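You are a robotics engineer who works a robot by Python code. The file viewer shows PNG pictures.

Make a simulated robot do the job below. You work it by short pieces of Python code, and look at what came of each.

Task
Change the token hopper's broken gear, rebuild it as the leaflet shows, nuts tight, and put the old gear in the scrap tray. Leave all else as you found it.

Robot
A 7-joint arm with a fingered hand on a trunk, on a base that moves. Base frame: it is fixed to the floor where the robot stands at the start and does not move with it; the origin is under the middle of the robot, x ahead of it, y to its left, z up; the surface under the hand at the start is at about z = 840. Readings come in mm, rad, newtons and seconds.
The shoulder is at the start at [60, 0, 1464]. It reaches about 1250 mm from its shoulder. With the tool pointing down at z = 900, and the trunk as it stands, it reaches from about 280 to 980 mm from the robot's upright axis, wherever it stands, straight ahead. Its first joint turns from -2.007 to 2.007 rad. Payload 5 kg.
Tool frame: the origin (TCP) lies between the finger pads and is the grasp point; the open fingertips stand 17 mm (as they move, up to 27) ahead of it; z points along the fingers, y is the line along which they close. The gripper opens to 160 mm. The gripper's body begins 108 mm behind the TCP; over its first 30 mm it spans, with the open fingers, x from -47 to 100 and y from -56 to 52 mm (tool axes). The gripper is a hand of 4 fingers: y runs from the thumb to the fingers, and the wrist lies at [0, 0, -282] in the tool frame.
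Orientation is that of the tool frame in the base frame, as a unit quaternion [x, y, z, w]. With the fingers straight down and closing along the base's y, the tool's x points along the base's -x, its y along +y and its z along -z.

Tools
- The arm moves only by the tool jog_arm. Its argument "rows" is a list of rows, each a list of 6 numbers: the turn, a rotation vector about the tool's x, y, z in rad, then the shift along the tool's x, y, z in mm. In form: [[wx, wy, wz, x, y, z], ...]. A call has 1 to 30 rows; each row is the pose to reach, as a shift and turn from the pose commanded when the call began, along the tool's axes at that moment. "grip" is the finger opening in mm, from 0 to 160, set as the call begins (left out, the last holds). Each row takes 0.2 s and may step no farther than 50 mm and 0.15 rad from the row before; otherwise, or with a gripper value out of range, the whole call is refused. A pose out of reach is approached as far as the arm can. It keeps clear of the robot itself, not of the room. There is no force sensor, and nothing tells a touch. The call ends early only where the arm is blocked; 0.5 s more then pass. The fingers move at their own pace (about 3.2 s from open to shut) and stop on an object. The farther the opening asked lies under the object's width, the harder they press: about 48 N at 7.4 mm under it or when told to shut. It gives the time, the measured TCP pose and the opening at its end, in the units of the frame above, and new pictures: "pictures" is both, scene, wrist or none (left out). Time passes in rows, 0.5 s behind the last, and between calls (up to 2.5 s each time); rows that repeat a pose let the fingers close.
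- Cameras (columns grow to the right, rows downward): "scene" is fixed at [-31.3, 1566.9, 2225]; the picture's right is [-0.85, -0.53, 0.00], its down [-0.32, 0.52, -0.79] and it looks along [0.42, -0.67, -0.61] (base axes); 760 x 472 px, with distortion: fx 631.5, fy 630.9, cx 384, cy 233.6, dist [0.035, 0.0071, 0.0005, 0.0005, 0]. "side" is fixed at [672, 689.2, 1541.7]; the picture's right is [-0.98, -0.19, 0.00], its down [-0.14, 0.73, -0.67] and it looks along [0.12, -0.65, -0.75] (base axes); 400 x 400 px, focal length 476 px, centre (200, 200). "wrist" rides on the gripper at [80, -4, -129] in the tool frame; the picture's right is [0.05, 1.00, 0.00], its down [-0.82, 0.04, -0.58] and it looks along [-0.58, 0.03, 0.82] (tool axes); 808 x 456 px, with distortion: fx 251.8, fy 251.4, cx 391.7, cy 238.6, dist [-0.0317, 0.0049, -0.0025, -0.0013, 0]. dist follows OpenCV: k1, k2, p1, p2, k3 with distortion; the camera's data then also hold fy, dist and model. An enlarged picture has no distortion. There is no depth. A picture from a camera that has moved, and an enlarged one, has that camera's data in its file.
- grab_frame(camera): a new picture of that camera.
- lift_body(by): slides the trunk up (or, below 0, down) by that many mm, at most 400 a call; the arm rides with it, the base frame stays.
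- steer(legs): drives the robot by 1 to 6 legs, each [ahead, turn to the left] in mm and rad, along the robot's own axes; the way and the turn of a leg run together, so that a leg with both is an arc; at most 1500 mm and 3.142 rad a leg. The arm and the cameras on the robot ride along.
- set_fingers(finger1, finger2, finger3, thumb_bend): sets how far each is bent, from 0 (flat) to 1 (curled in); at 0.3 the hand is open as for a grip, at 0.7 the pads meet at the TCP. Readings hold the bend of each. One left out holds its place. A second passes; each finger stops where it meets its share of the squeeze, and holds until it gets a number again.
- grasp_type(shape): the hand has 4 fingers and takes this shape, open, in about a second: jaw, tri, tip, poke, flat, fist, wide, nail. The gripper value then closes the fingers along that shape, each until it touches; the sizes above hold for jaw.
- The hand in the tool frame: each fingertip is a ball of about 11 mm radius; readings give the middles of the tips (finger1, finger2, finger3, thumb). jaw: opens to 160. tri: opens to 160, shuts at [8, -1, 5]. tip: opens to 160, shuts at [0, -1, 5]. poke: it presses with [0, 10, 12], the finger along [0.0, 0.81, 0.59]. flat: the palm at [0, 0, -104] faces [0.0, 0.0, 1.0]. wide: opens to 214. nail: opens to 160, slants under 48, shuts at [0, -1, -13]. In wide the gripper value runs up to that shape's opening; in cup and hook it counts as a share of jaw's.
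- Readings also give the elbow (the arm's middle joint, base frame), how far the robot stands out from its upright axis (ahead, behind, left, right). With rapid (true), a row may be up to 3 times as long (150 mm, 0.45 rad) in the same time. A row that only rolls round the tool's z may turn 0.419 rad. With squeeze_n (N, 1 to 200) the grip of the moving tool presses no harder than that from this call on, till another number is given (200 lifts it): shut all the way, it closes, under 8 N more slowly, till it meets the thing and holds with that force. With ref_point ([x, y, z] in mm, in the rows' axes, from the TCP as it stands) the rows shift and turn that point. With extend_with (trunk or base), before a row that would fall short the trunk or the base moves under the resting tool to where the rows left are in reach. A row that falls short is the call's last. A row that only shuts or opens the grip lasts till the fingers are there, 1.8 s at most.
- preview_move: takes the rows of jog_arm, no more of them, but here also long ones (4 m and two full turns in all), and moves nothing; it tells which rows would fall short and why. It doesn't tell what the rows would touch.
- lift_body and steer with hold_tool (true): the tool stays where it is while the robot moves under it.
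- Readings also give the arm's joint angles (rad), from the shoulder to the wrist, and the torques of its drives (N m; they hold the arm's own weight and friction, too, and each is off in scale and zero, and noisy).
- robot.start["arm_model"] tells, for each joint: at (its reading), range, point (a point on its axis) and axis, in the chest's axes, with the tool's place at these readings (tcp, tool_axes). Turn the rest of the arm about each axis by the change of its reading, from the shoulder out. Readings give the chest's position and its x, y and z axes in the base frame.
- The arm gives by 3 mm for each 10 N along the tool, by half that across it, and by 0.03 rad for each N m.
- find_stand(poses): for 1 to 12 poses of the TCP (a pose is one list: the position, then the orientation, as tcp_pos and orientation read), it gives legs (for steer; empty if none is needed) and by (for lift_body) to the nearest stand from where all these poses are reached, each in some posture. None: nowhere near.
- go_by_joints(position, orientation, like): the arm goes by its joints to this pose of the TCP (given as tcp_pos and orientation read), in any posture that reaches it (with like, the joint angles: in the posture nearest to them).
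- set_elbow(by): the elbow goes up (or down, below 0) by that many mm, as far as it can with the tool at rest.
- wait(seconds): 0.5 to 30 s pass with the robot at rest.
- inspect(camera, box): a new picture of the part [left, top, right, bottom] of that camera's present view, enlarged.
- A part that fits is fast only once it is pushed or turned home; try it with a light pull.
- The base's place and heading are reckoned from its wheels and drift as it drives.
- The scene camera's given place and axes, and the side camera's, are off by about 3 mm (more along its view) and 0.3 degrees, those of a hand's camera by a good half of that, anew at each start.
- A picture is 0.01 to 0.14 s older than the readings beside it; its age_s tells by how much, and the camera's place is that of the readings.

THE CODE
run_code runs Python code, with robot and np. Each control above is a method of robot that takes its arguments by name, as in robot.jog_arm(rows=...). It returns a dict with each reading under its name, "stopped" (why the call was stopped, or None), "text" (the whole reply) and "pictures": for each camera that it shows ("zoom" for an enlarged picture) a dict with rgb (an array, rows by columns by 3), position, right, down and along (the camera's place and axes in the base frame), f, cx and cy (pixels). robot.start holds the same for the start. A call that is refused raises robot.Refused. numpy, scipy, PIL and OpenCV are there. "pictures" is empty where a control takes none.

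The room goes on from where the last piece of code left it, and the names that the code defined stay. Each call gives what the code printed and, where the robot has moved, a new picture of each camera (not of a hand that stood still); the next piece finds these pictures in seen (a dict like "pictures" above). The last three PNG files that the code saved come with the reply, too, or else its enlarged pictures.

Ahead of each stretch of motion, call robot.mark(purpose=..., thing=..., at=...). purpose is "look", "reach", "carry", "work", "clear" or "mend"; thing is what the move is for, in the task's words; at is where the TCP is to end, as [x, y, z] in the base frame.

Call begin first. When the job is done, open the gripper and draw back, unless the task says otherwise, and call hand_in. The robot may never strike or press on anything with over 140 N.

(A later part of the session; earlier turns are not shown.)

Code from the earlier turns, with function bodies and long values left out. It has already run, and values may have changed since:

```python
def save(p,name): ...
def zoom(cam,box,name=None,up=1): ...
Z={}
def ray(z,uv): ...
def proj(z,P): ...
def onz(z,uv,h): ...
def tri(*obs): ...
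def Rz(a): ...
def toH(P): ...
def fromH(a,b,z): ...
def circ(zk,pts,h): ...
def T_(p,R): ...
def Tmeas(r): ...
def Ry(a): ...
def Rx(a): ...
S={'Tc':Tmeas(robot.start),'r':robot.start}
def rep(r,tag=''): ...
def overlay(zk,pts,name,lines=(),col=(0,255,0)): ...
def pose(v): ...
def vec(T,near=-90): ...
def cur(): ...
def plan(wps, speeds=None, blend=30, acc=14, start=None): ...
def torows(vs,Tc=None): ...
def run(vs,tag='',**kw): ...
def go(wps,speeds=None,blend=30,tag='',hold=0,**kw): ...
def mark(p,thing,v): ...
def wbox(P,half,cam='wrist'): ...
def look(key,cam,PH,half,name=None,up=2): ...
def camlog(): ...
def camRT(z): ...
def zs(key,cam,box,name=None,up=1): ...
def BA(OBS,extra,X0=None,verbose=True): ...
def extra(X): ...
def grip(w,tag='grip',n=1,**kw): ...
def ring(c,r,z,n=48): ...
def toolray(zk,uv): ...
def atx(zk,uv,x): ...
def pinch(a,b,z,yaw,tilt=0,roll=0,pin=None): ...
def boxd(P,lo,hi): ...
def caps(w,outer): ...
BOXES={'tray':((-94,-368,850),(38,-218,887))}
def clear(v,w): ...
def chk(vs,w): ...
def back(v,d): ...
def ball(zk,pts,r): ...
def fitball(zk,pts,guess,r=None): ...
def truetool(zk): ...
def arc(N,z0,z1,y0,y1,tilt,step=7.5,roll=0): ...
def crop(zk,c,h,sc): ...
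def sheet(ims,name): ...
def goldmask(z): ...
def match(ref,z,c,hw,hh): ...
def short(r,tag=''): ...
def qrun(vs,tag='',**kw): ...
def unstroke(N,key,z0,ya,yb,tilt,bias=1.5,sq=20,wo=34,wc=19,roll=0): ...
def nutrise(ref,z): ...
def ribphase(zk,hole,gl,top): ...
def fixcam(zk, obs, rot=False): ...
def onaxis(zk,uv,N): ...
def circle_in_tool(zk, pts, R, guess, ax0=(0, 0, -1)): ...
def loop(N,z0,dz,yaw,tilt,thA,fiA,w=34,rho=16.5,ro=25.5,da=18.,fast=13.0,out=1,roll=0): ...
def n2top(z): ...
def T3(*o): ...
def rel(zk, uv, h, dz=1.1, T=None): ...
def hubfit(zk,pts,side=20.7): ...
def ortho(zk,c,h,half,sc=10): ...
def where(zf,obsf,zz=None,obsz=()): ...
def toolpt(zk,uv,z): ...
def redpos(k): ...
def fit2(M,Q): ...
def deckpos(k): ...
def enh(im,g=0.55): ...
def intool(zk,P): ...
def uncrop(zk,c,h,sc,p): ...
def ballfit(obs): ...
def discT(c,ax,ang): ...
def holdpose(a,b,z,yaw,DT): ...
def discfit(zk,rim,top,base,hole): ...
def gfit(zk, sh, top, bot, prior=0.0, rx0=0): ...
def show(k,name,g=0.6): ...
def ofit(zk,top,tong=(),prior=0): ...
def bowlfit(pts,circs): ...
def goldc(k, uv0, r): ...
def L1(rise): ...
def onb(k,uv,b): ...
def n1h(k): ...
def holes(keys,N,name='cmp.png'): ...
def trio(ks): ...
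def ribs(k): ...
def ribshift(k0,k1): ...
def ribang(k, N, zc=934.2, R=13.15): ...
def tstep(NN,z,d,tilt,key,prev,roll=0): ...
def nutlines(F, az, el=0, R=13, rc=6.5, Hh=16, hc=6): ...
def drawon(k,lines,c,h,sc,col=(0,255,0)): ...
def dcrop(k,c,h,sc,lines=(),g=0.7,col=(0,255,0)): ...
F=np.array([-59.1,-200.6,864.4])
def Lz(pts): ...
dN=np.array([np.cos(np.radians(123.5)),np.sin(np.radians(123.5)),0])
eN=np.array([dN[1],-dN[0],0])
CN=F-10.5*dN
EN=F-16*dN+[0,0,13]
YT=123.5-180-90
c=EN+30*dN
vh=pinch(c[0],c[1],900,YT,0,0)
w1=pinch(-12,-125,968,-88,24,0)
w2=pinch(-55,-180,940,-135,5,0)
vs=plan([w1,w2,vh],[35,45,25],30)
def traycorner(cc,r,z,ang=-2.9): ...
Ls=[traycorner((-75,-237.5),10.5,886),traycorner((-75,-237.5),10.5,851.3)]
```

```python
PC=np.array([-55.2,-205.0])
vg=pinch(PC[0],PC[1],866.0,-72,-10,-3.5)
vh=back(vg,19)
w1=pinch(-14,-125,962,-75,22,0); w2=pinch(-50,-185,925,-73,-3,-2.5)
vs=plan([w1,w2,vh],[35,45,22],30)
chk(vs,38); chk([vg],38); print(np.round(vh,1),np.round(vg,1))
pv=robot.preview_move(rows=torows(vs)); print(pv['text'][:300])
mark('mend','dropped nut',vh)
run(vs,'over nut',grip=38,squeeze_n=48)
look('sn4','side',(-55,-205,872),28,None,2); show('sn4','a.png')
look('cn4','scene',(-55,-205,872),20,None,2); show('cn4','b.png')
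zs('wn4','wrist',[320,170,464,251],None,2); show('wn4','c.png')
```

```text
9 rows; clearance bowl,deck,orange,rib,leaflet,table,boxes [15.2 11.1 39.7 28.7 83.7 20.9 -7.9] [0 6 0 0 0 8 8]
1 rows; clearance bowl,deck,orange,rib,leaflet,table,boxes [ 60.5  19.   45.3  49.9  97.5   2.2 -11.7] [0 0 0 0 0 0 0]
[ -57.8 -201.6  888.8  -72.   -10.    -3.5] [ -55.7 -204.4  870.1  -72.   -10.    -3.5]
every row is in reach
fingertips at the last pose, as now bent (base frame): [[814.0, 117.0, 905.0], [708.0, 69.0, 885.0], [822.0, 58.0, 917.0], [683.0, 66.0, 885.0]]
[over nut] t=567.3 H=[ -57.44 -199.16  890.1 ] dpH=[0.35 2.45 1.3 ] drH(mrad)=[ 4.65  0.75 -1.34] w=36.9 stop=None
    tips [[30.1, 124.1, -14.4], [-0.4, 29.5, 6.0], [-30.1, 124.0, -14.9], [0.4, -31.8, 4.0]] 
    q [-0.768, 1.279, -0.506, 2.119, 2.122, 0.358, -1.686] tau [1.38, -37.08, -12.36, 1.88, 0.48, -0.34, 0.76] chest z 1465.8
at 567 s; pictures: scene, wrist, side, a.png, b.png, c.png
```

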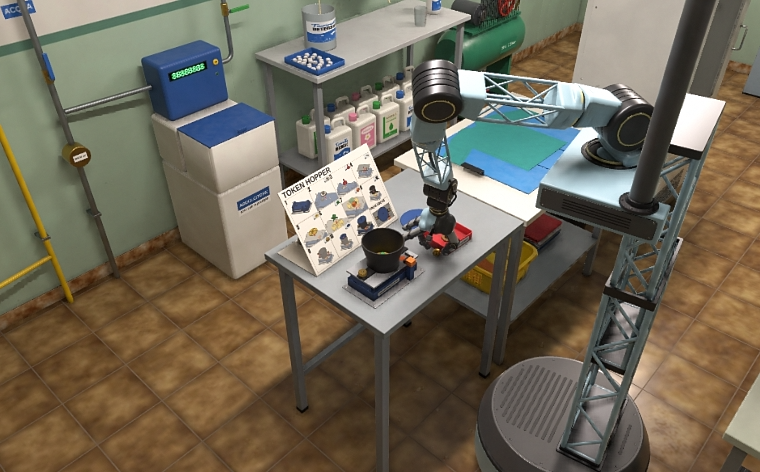

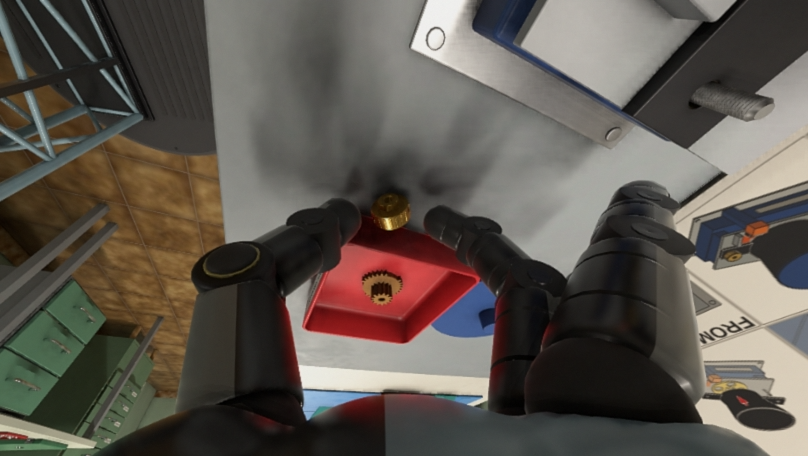

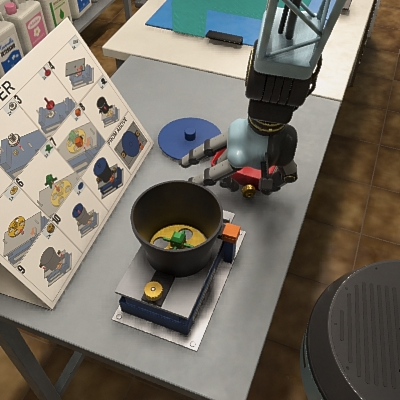

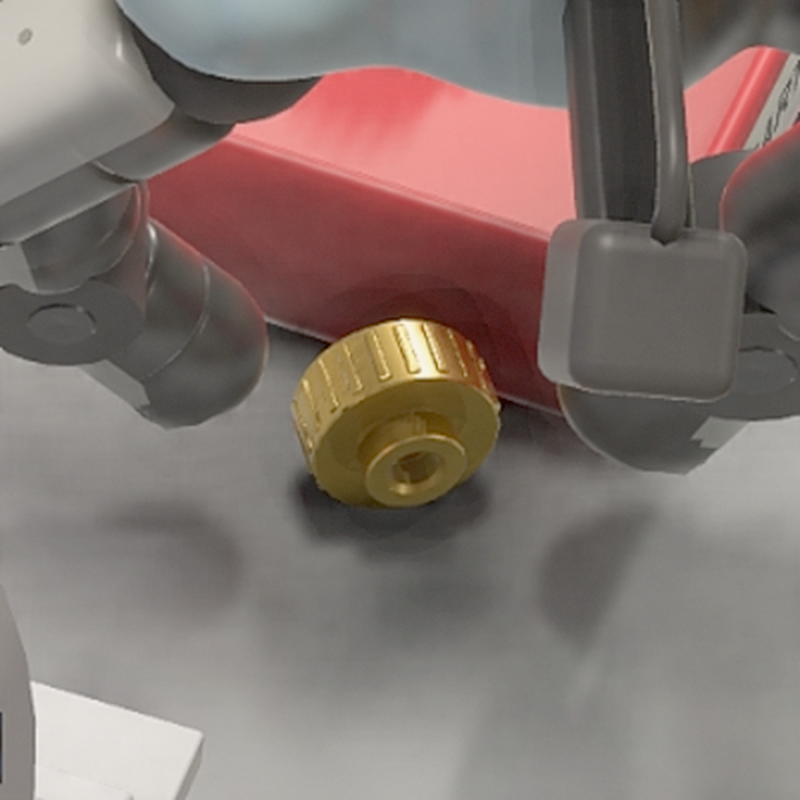

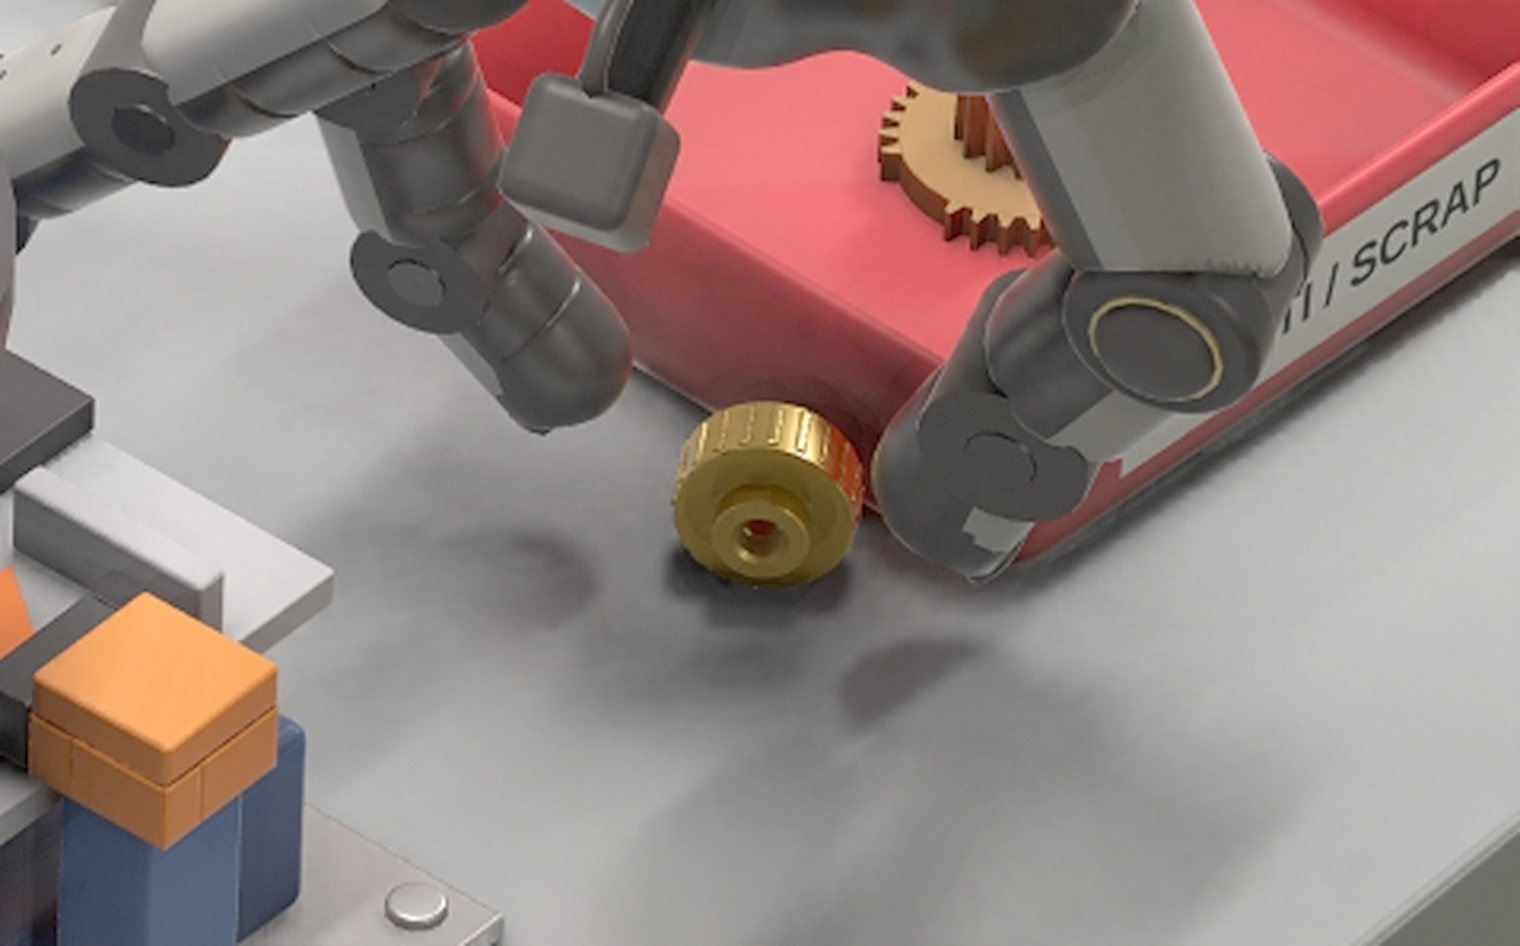

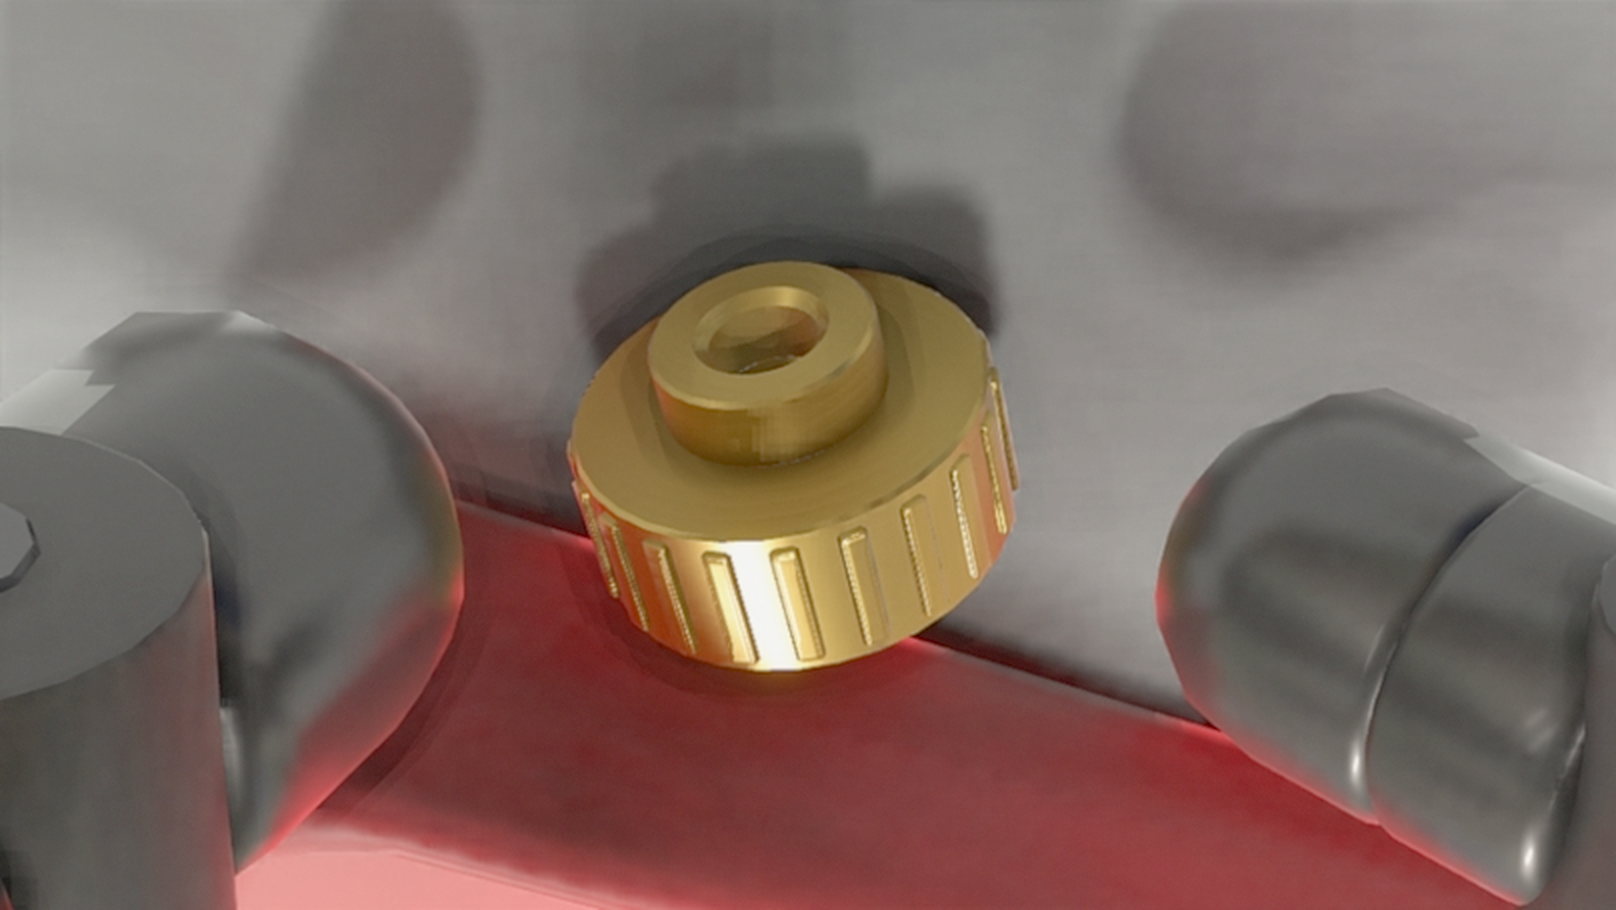

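```python
BOXES['trayL']=((-88,-368,850),(-80,-227,886)); BOXES['trayR']=((25,-368,850),(33,-232,886)); BOXES['trayN']=((-85,-233,850),(33,-227,886))
chk([vh],38); chk([vg],38); chk([vg],26)
Tt=truetool('wn4'); print(type(Tt), np.shape(Tt))
print('true tcp',toH(Tt[:3,3]))
print('F by wrist',toH(onz(Z['wn4'],(762,331),864.4)), T3(('wn4',(762,331)),('sn4',(415,470)),('cn4',(760,538))))
Ti=np.linalg.inv(Tt)
Fw=toH(onz(Z['wn4'],(762,331),864.4))
for nm,p in (('C',Fw-10.5*dN),('K2',Fw-5*dN-13*eN),('K1',Fw-16*dN+13*eN)):
    print(nm,np.round((Ti@np.r_[fromH(*p),1])[:3],1))
def sph(k,c,r):
    z=Z[k]; v=c-np.array(z['position']); v/=np.linalg.norm(v); e1=np.cross(v,[0,0,1.]); e1/=np.linalg.norm(e1); e2=np.cross(v,e1)
    return np.array([c+r*(np.cos(t)*e1+np.sin(t)*e2) for t in np.linspace(0,2*np.pi,40)])
tips=np.array(S['r']['fingertips'])
th=(Tt@np.r_[tips[3],1])[:3]; fi=(Tt@np.r_[tips[1],1])[:3]; print(toH(th),toH(fi))
Ls=lambda k:[sph(k,th,13),sph(k,fi,11),traycorner((-75,-237.5),10.5,886)]
sheet([dcrop('sn4',(400,400),400,1,Ls('sn4')),dcrop('cn4',(780,472),400,1,Ls('cn4'))],'a.png')
dcrop('wn4',(808,455),808,1,Ls('wn4')+nutlines(Fw,123.5,0,rc=7,hc=5)).crop((0,353,1616,1263)).save('b.png')
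```

```text
1 rows; clearance bowl,deck,orange,rib,leaflet,table,boxes [ 58.9  16.3  58.8  50.1 109.   20.9   4.1] [0 0 0 0 0 0 0]
1 rows; clearance bowl,deck,orange,rib,leaflet,table,boxes [60.5 19.  45.3 49.9 97.5  2.2  0.7] [0 0 0 0 0 0 0]
1 rows; clearance bowl,deck,orange,rib,leaflet,table,boxes [60.5 19.  45.3 49.9 97.5  2.2  1.5] [0 0 0 0 0 0 0]
<class 'numpy.ndarray'> (4, 4)
true tcp [ -56.8  -201.57  890.36]
F by wrist [ -58.07 -201.98  864.4 ] (array([ -58.4, -201.6,  863.8]), np.float64(0.8))
C [-5.5 -0.3 27.3]
K2 [ -3.7 -14.2  26.1]
K1 [-7.3 13.7 28.5]
[ -86.54 -211.89  884.36] [ -28.09 -193.4   886.38]
at 567 s; pictures: a.png, b.png
```

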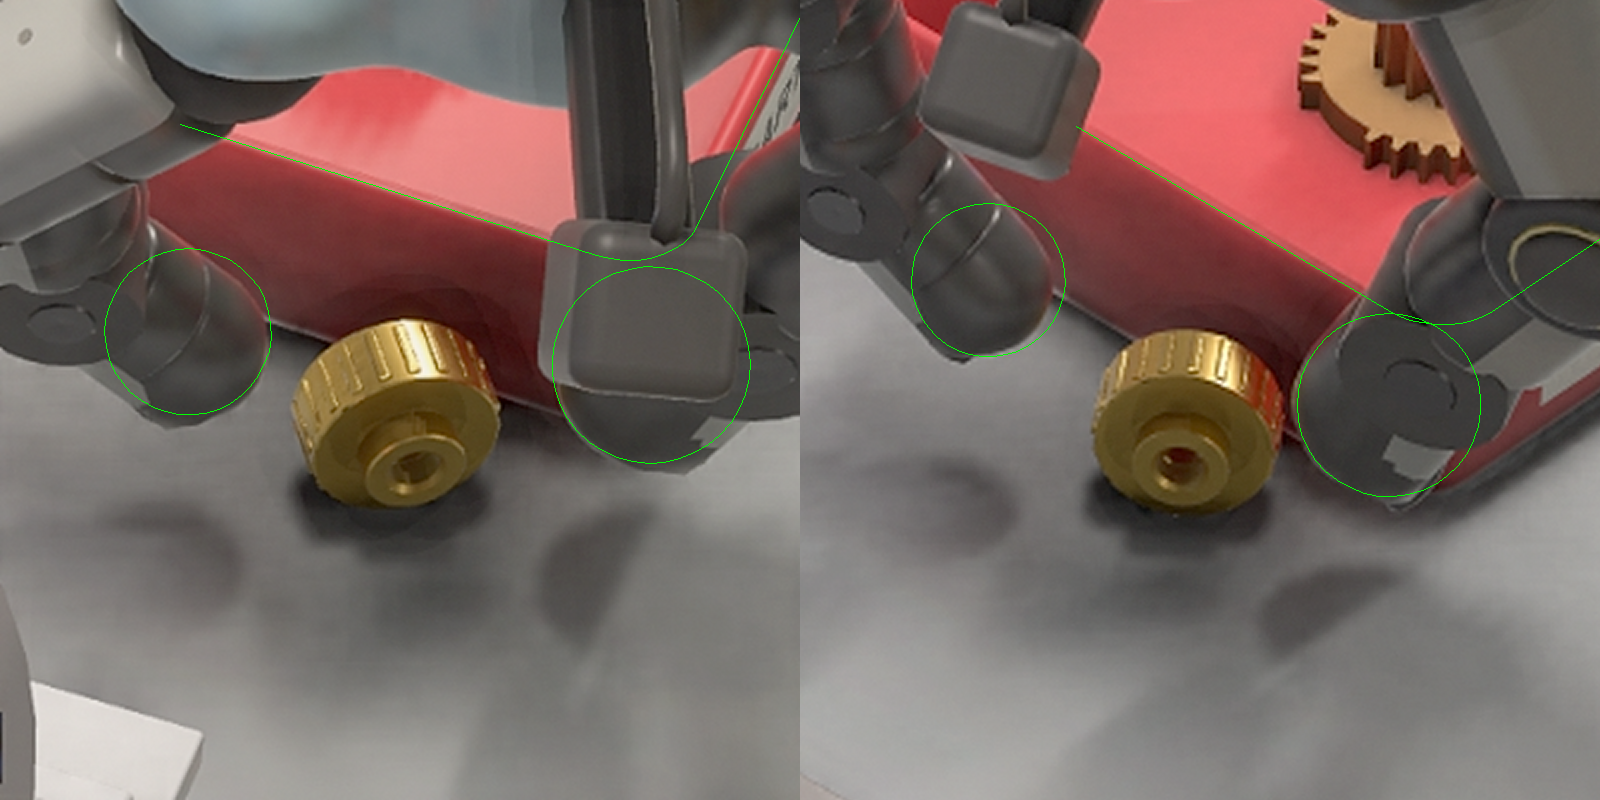

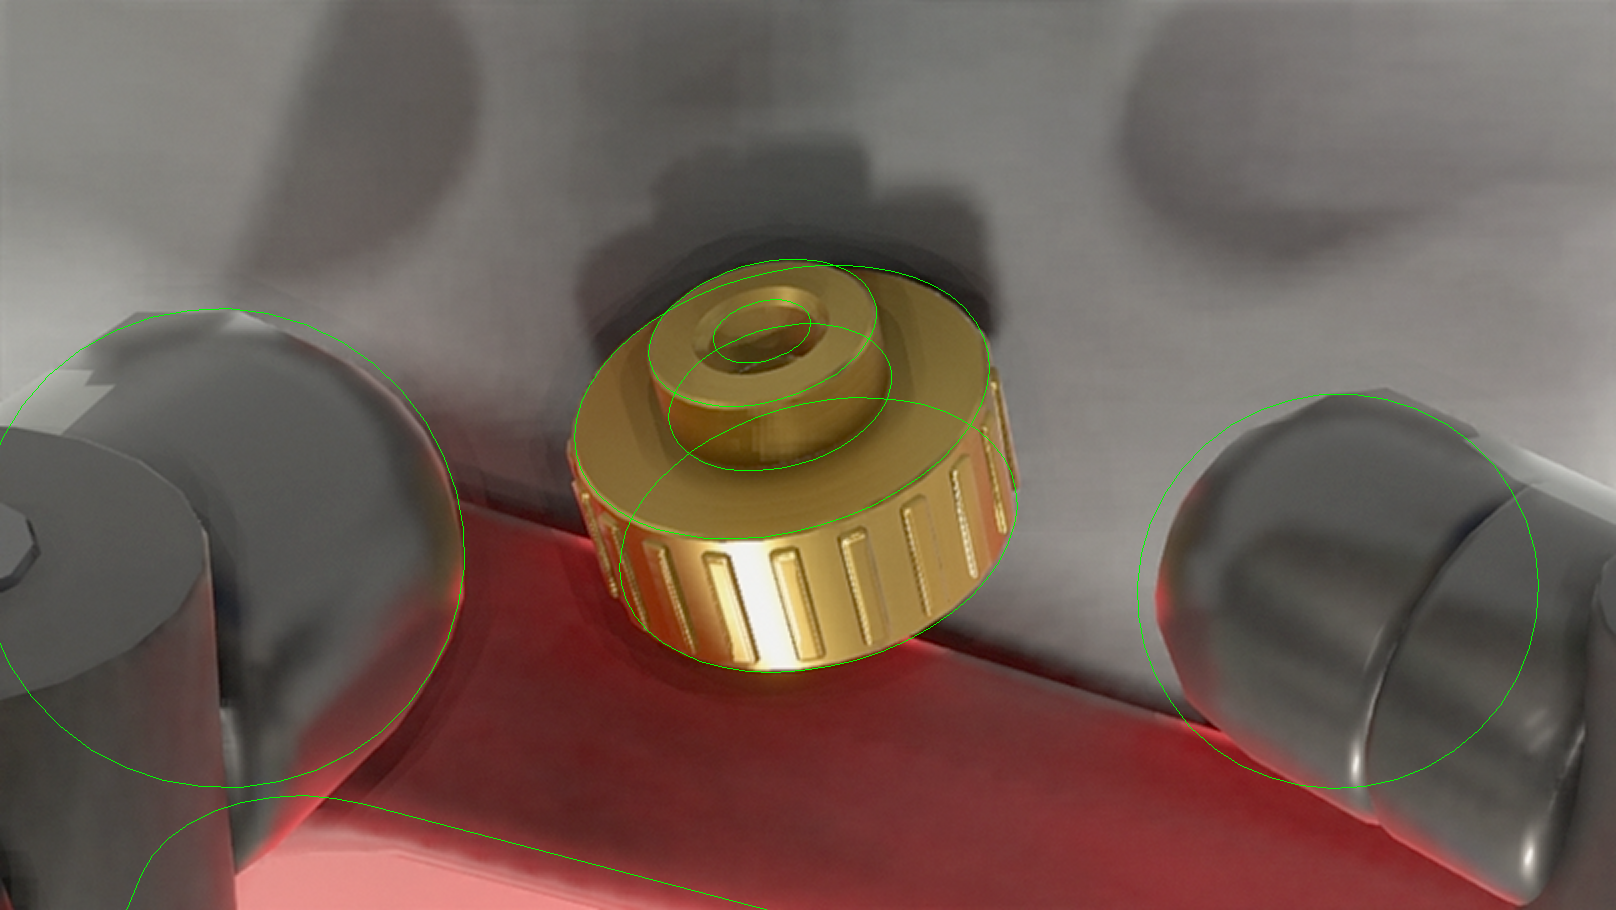

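```python
vg=pinch(-55.0,-205.7,865.8,-72,-10,-2)
vs=plan([vg],9,10); chk(vs,38)
mark('mend','dropped nut',vg)
run(vs,'down')
run([vg]*3,'pinch',grip=0,squeeze_n=10)
look('sn5','side',(-55,-205,868),24,None,2); look('cn5','scene',(-55,-205,868),16,None,2)
zs('wn5','wrist',[320,170,464,251],None,2); show('wn5','b.png')
Ls=[traycorner((-75,-237.5),10.5,886)]
sheet([dcrop('sn5',(400,400),400,1,Ls),dcrop('cn5',(780,472),400,1,Ls)],'a.png')
```

```text
3 rows; clearance bowl,deck,orange,rib,leaflet,table,boxes [57.7 17.5 44.1 50.1 95.  -0.2  0.1] [2 0 2 0 2 2 2]
[down] t=568.4 H=[ -54.   -203.91  872.2 ] dpH=[1.37 1.15 2.27] drH(mrad)=[-0.24 -2.54 -0.39] w=36.9 stop=None
    tips [[30.1, 124.1, -14.4], [-0.4, 29.5, 6.0], [-30.1, 124.0, -14.9], [0.4, -31.8, 4.0]] 
    q [-0.728, 1.302, -0.473, 2.077, 2.072, 0.321, -1.651] tau [0.78, -37.26, -11.64, 1.61, 0.61, -0.39, 0.75] chest z 1465.8
[pinch] t=570.3 H=[ -54.18 -204.04  872.2 ] dpH=[1.19 1.01 2.27] drH(mrad)=[-0.24 -2.54 -0.39] w=10.3 stop=None
    tips [[30.3, 105.0, 0.7], [0.2, 8.8, 3.2], [-29.5, 102.2, 0.7], [-0.1, -14.0, 2.8]] 
    q [-0.73, 1.302, -0.473, 2.077, 2.073, 0.321, -1.651] tau [1.37, -36.72, -11.82, 1.67, 0.54, -0.38, 0.74] chest z 1465.8
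at 570 s; pictures: scene, wrist, side, b.png, a.png
```

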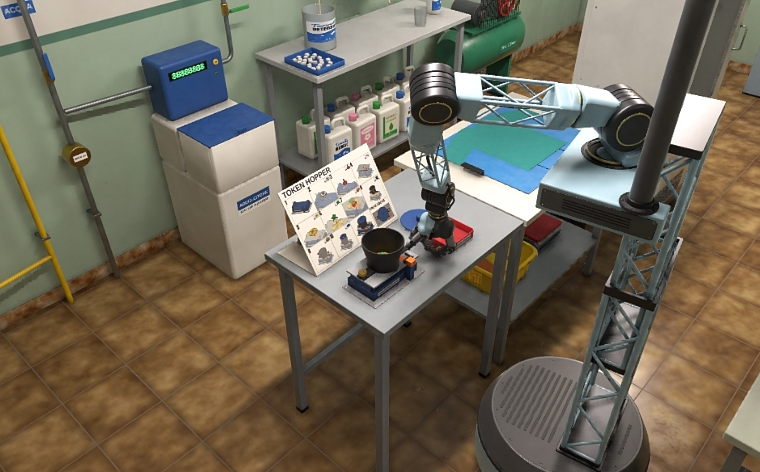

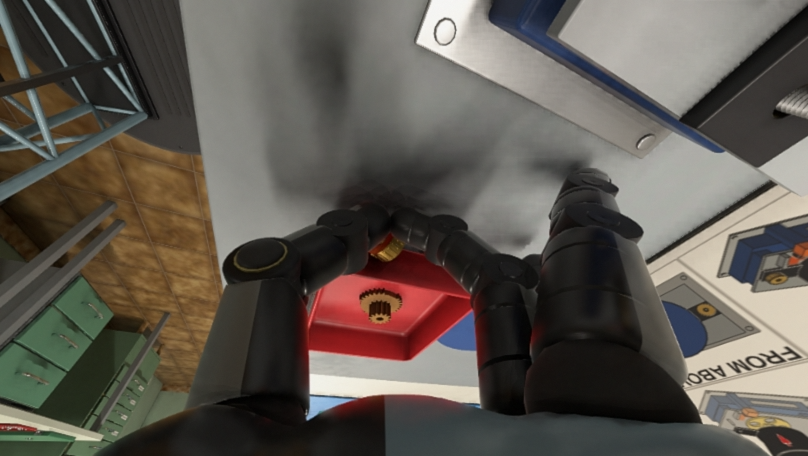

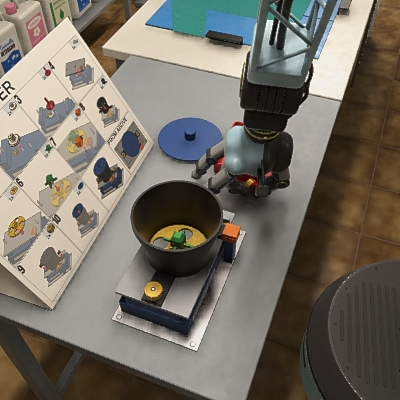

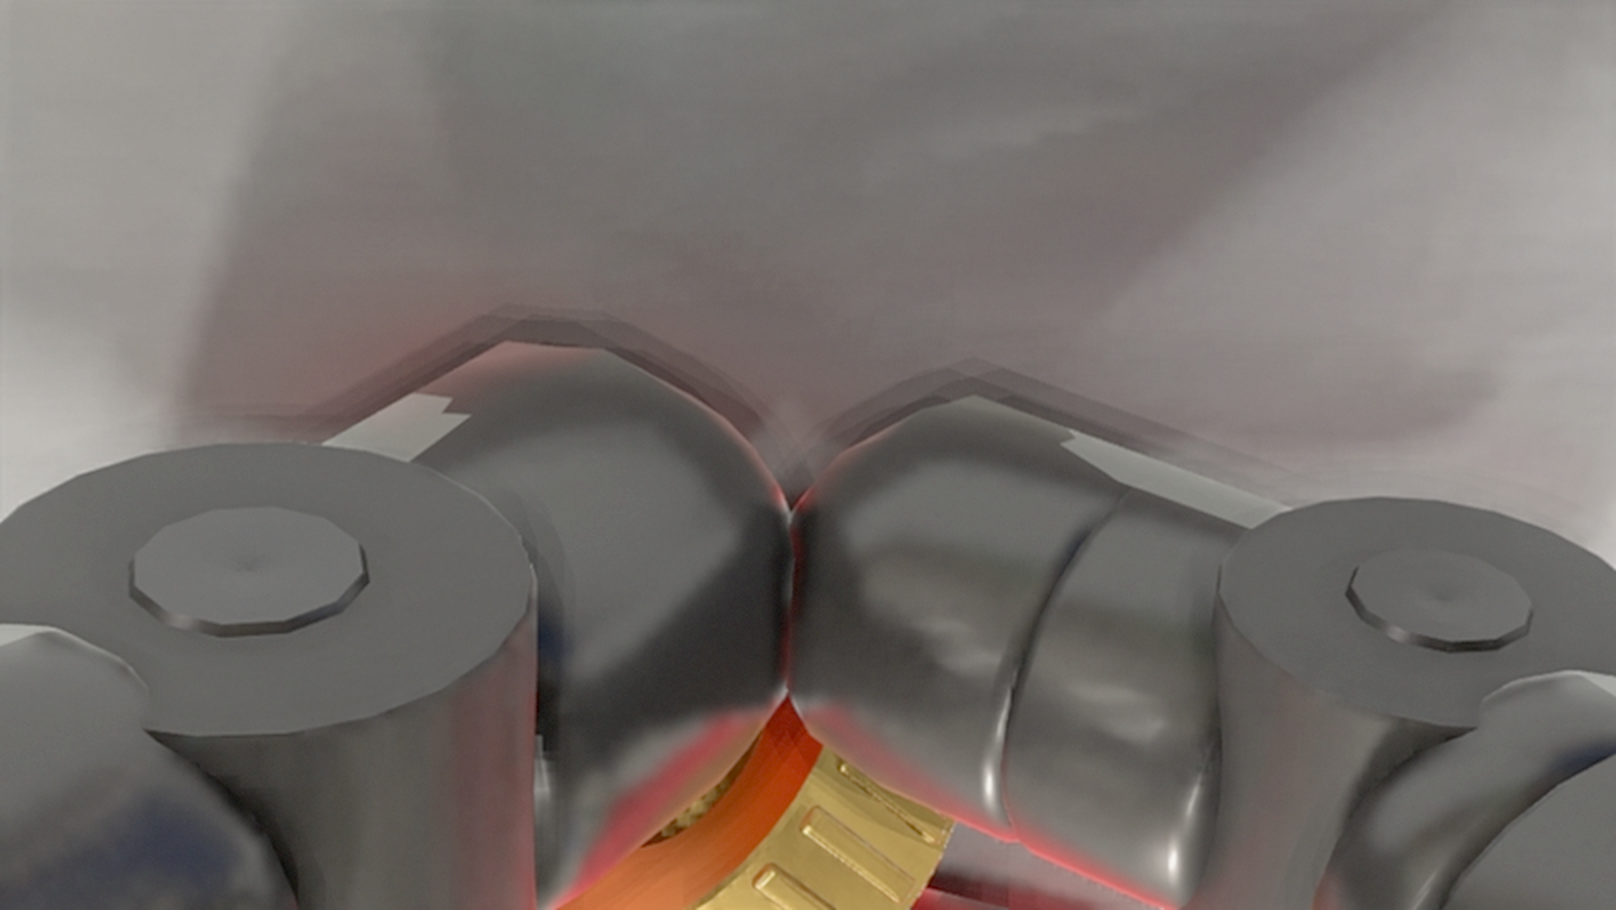

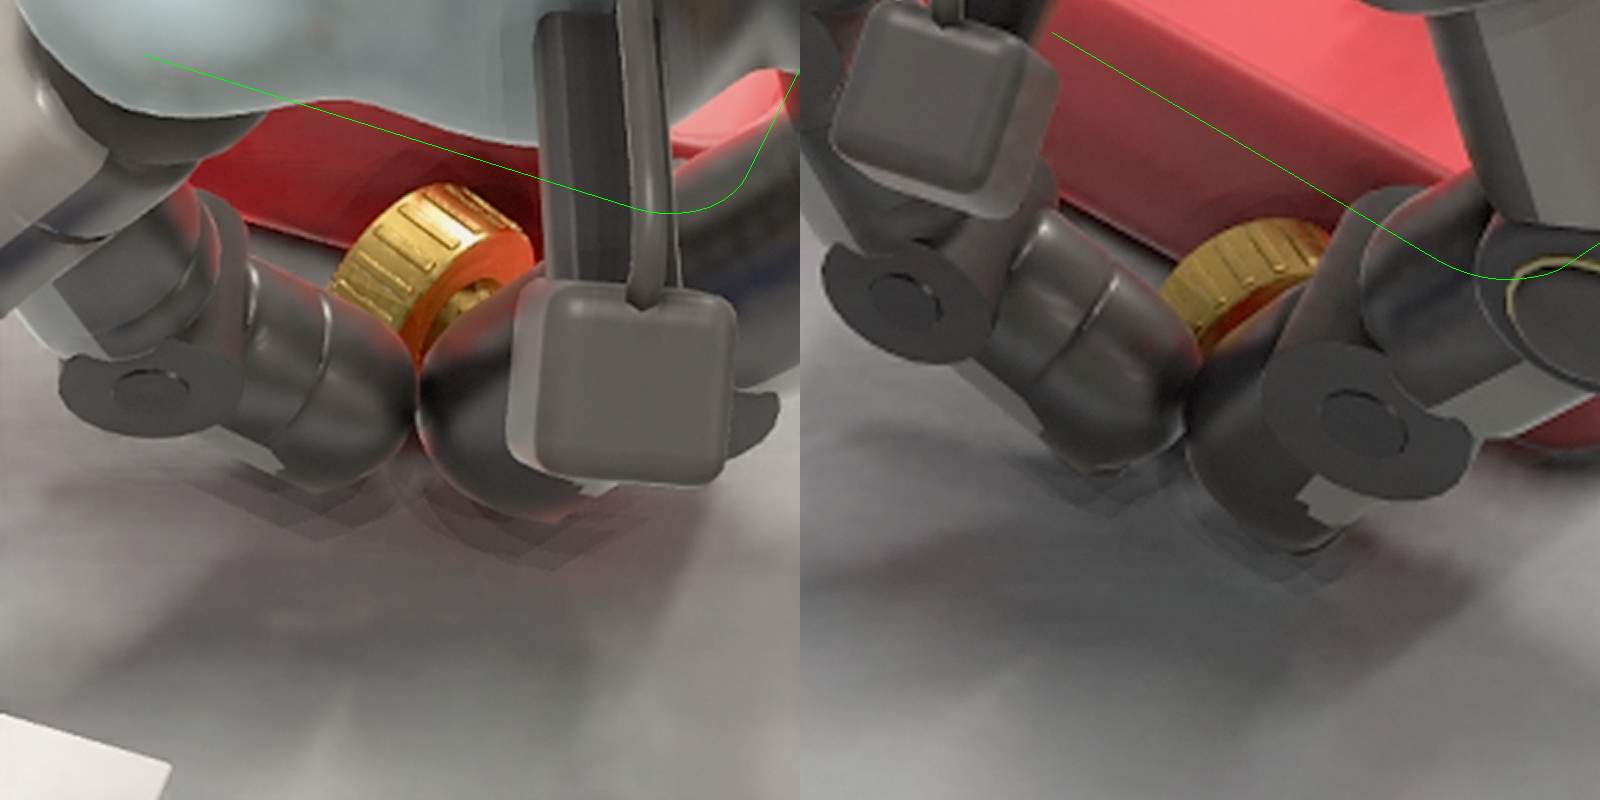

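```python
zs('wn6','wrist',[290,200,506,322],None,2); show('wn6','a.png')
zs('wn7','wrist',[250,200,550,369],None,2); show('wn7','b.png')
look('cn6','scene',(-40,-260,868),40,None,2); show('cn6','c.png')
```

```text
at 570 s; pictures: a.png, b.png, c.png
```

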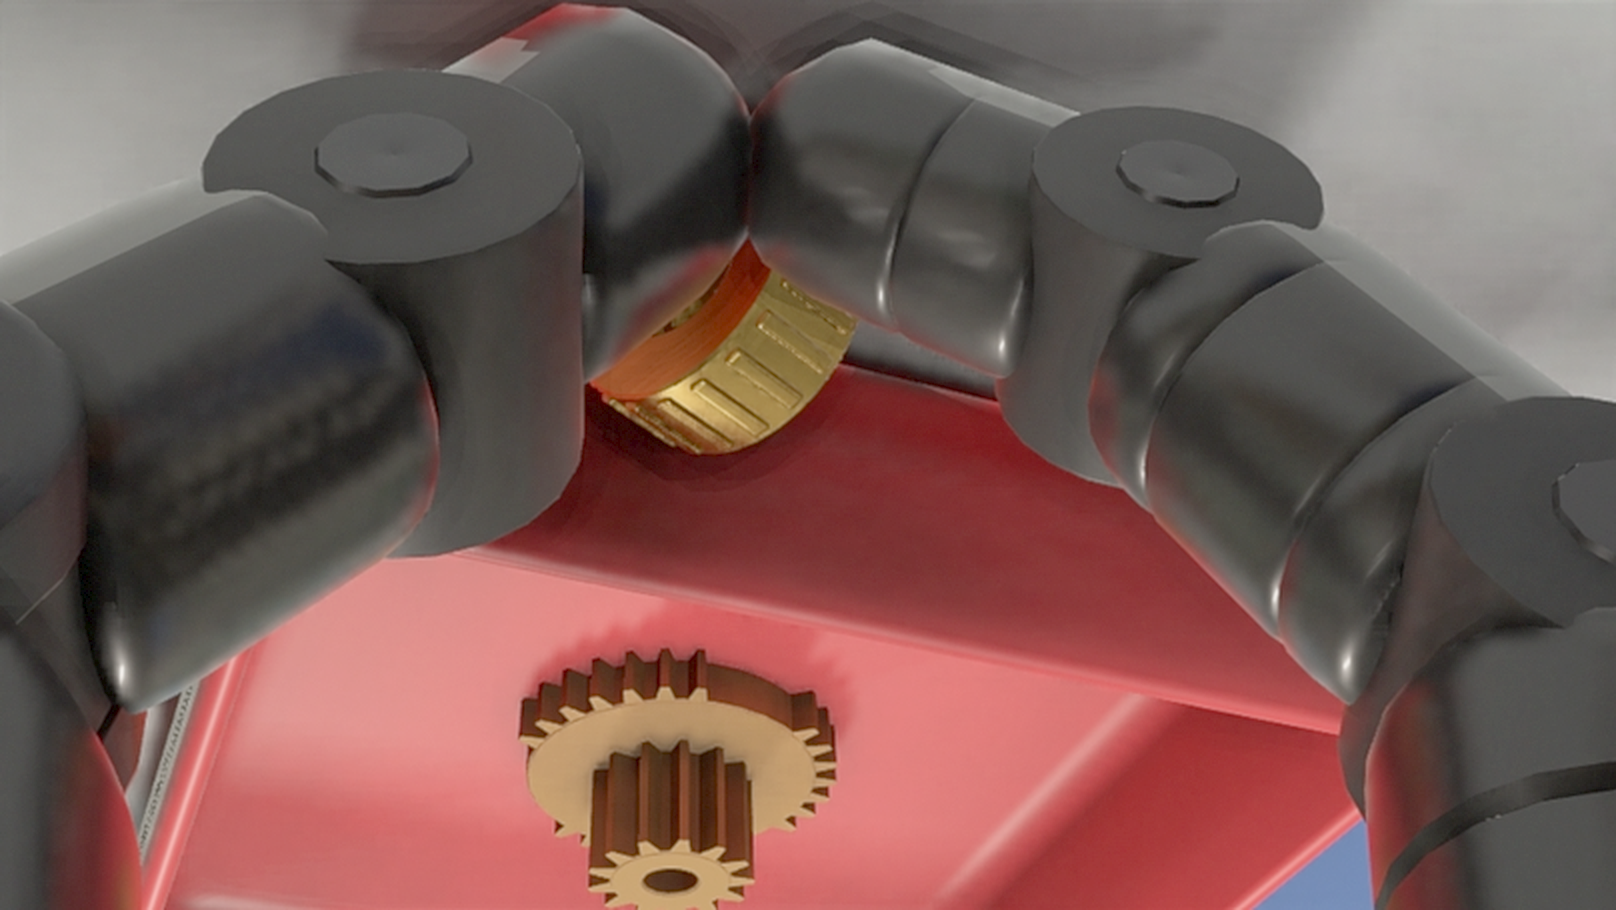

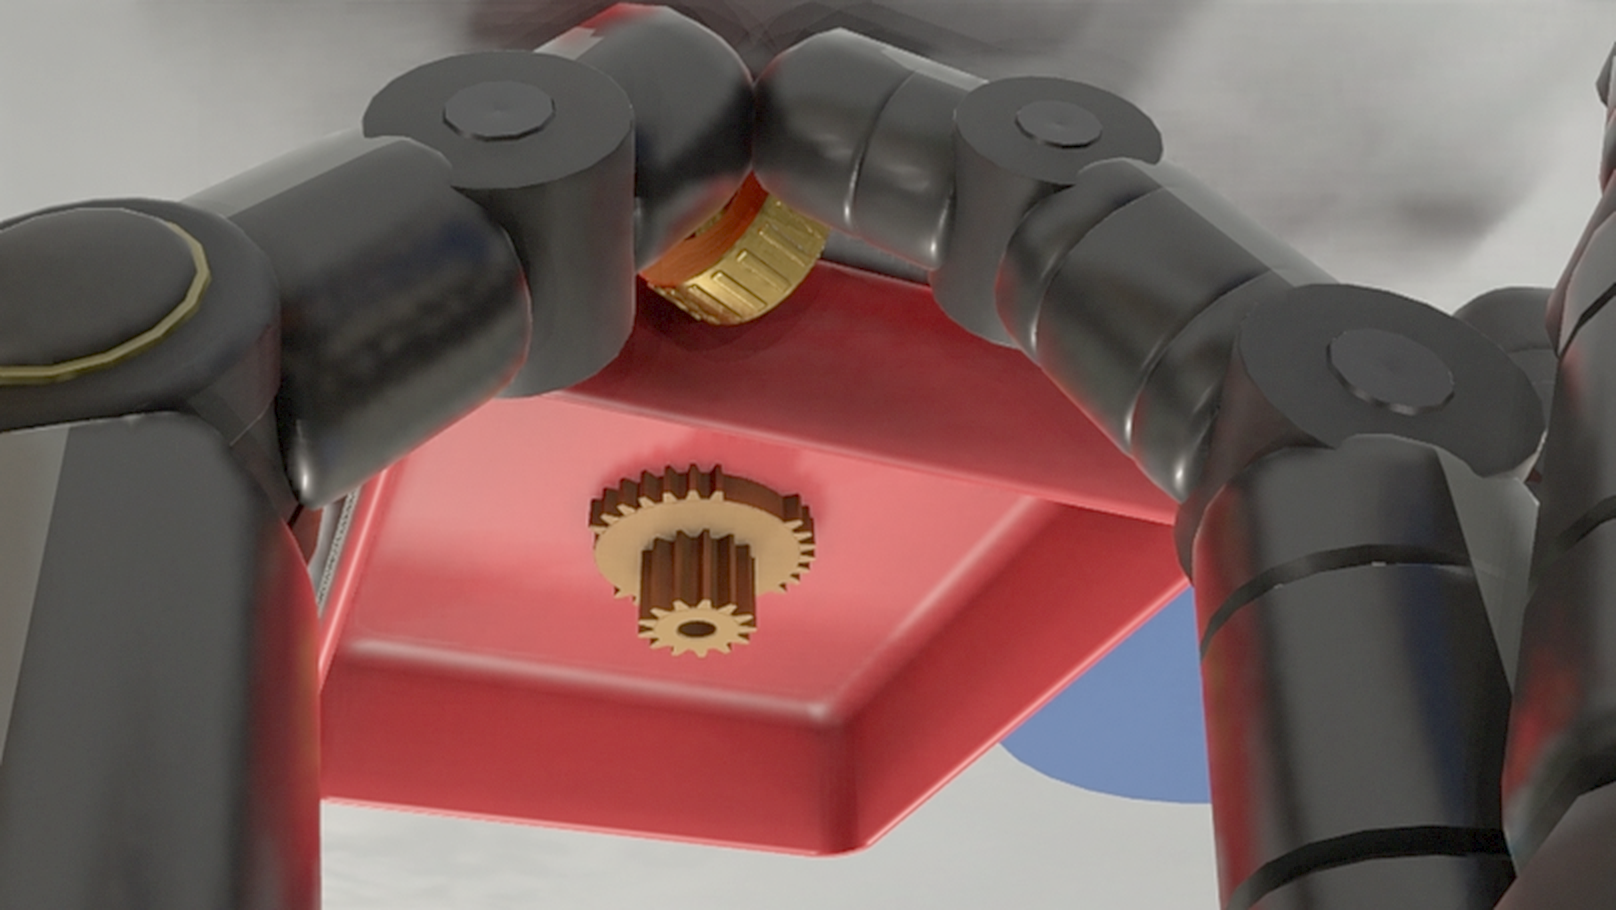

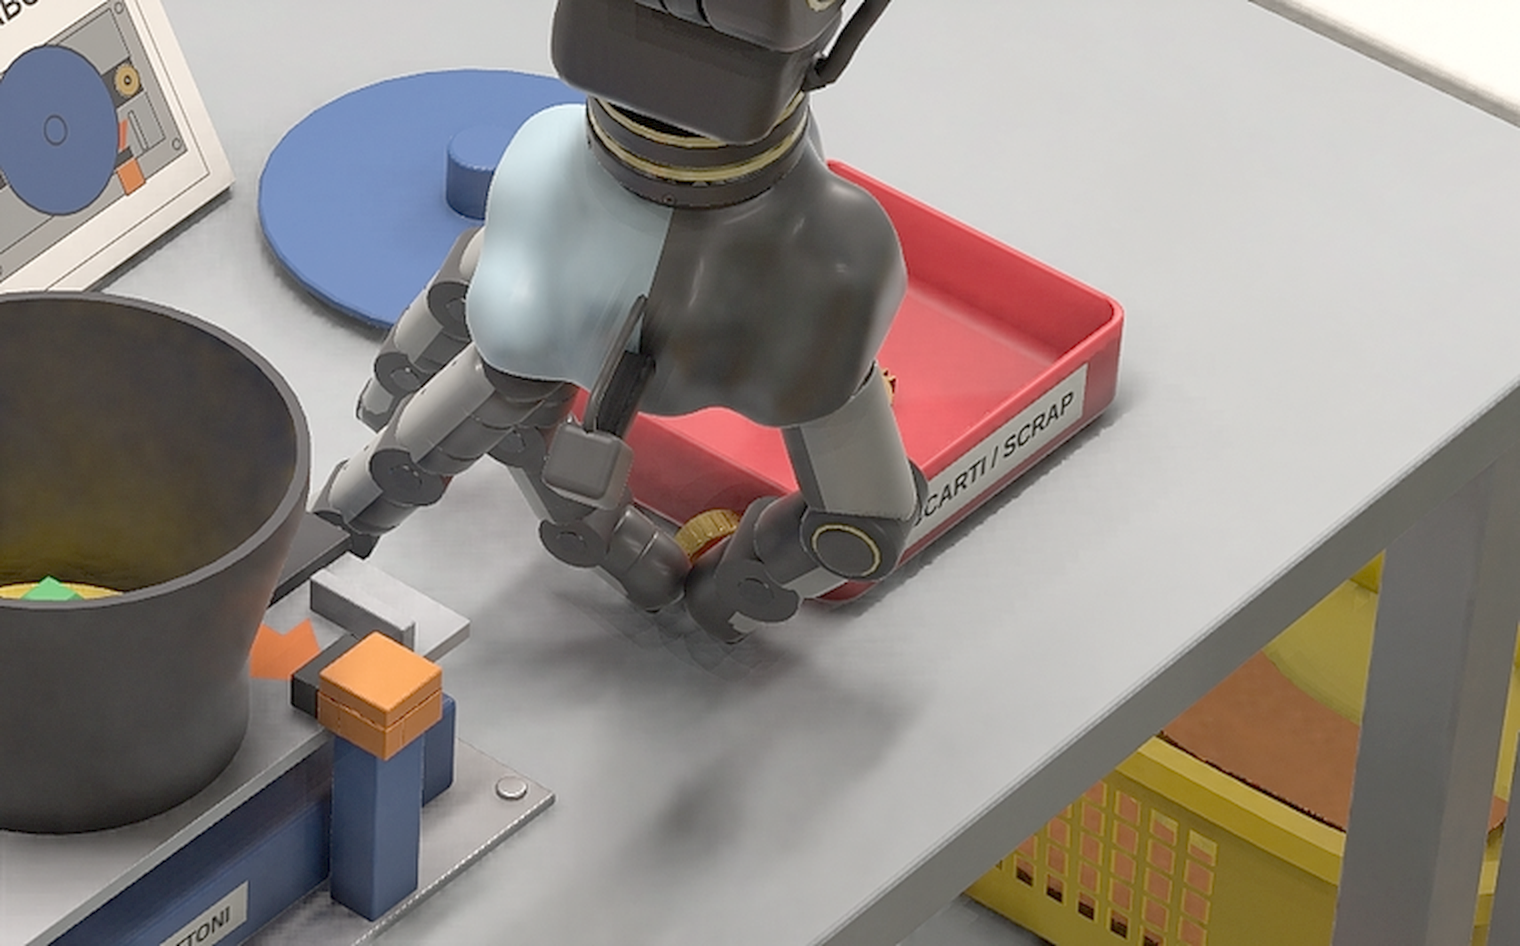

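```python
from scipy.optimize import least_squares
def nutring(C,az,s,r,n=180):
    d=np.array([np.cos(np.radians(az)),np.sin(np.radians(az)),0]); e=np.array([d[1],-d[0],0])
    return np.array([fromH(*(np.array(C)+s*d+r*(np.cos(t)*e+np.sin(t)*np.array([0,0,1.])))) for t in np.linspace(0,2*np.pi,n)])
def pdist(P,q):
    a=P[:-1]; b=P[1:]; ab=b-a; t=np.clip(((q-a)*ab).sum(1)/((ab**2).sum(1)+1e-9),0,1)
    return np.min(np.linalg.norm(a+t[:,None]*ab-q,axis=1))
def fitnut(obs,x0):
    def res(x):
        out=[]
        for k,s,r,pts in obs:
            P=proj(k,nutring((x[0],x[1],864.4),x[2],s,r))
            sc=np.linalg.norm(np.array(Z[k]['position'])-fromH(x[0],x[1],864.4))/Z[k]['f']/Z[k]['up']
            out+=[pdist(P,np.array(q,float))*sc for q in pts]
        return out
    r=least_squares(res,x0,diff_step=1e-4); return r.x,np.round(r.fun,2)
obs=[('sn5',5.5,13,[(413,330),(425,285),(455,248),(490,228),(520,232),(533,255)]),('sn5',-5.5,13,[(333,280),(360,232),(400,197),(440,183)]),
     ('wn6',5.5,13,[(600,392),(640,398),(690,375),(735,330),(768,272)]),('wn6',-5.5,13,[(720,455),(770,435),(815,395),(845,345)])]
x,r=fitnut(obs,[-52,-226,160]); print(x,r)
d2=np.array([np.cos(np.radians(x[2])),np.sin(np.radians(x[2])),0]); F2=np.r_[x[:2],864.4]+10.5*d2
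L=nutlines(F2,x[2],0,rc=7,hc=5)
for k,uvs,h in (('cn5',[(380+330,72+0),(380+660,72+175)],886),('wn7',[(560,395),(900,465),(1170,522),(322,797),(830,855)],886),('cn6',[(835,160),(1112,292),(925,470),(650,425)],886)):
    print(k,h,[np.round(toH(onz(Z[k],uv,h))[:2],1).tolist() for uv in uvs])
sheet([dcrop('sn5',(440,300),200,2,L),dcrop('wn6',(720,330),250,1.6,L)],'a.png')
```

```text
[ -51.49 -224.46  156.69] [1.59 0.08 0.46 0.22 0.04 0.69 0.65 0.22 0.52 0.35 0.28 0.05 0.59 0.82 0.78 0.02 0.15 0.36 0.2 ]
cn5 886 [[-17.4, -241.0], [-66.1, -241.1]]
wn7 886 [[-68.1, -240.0], [-22.4, -240.2], [19.7, -240.8], [-77.0, -374.9], [26.5, -375.8]]
cn6 886 [[25.5, -377.6], [-76.7, -380.4], [-87.7, -274.6], [-15.8, -237.3]]
at 570 s; pictures: a.png
```

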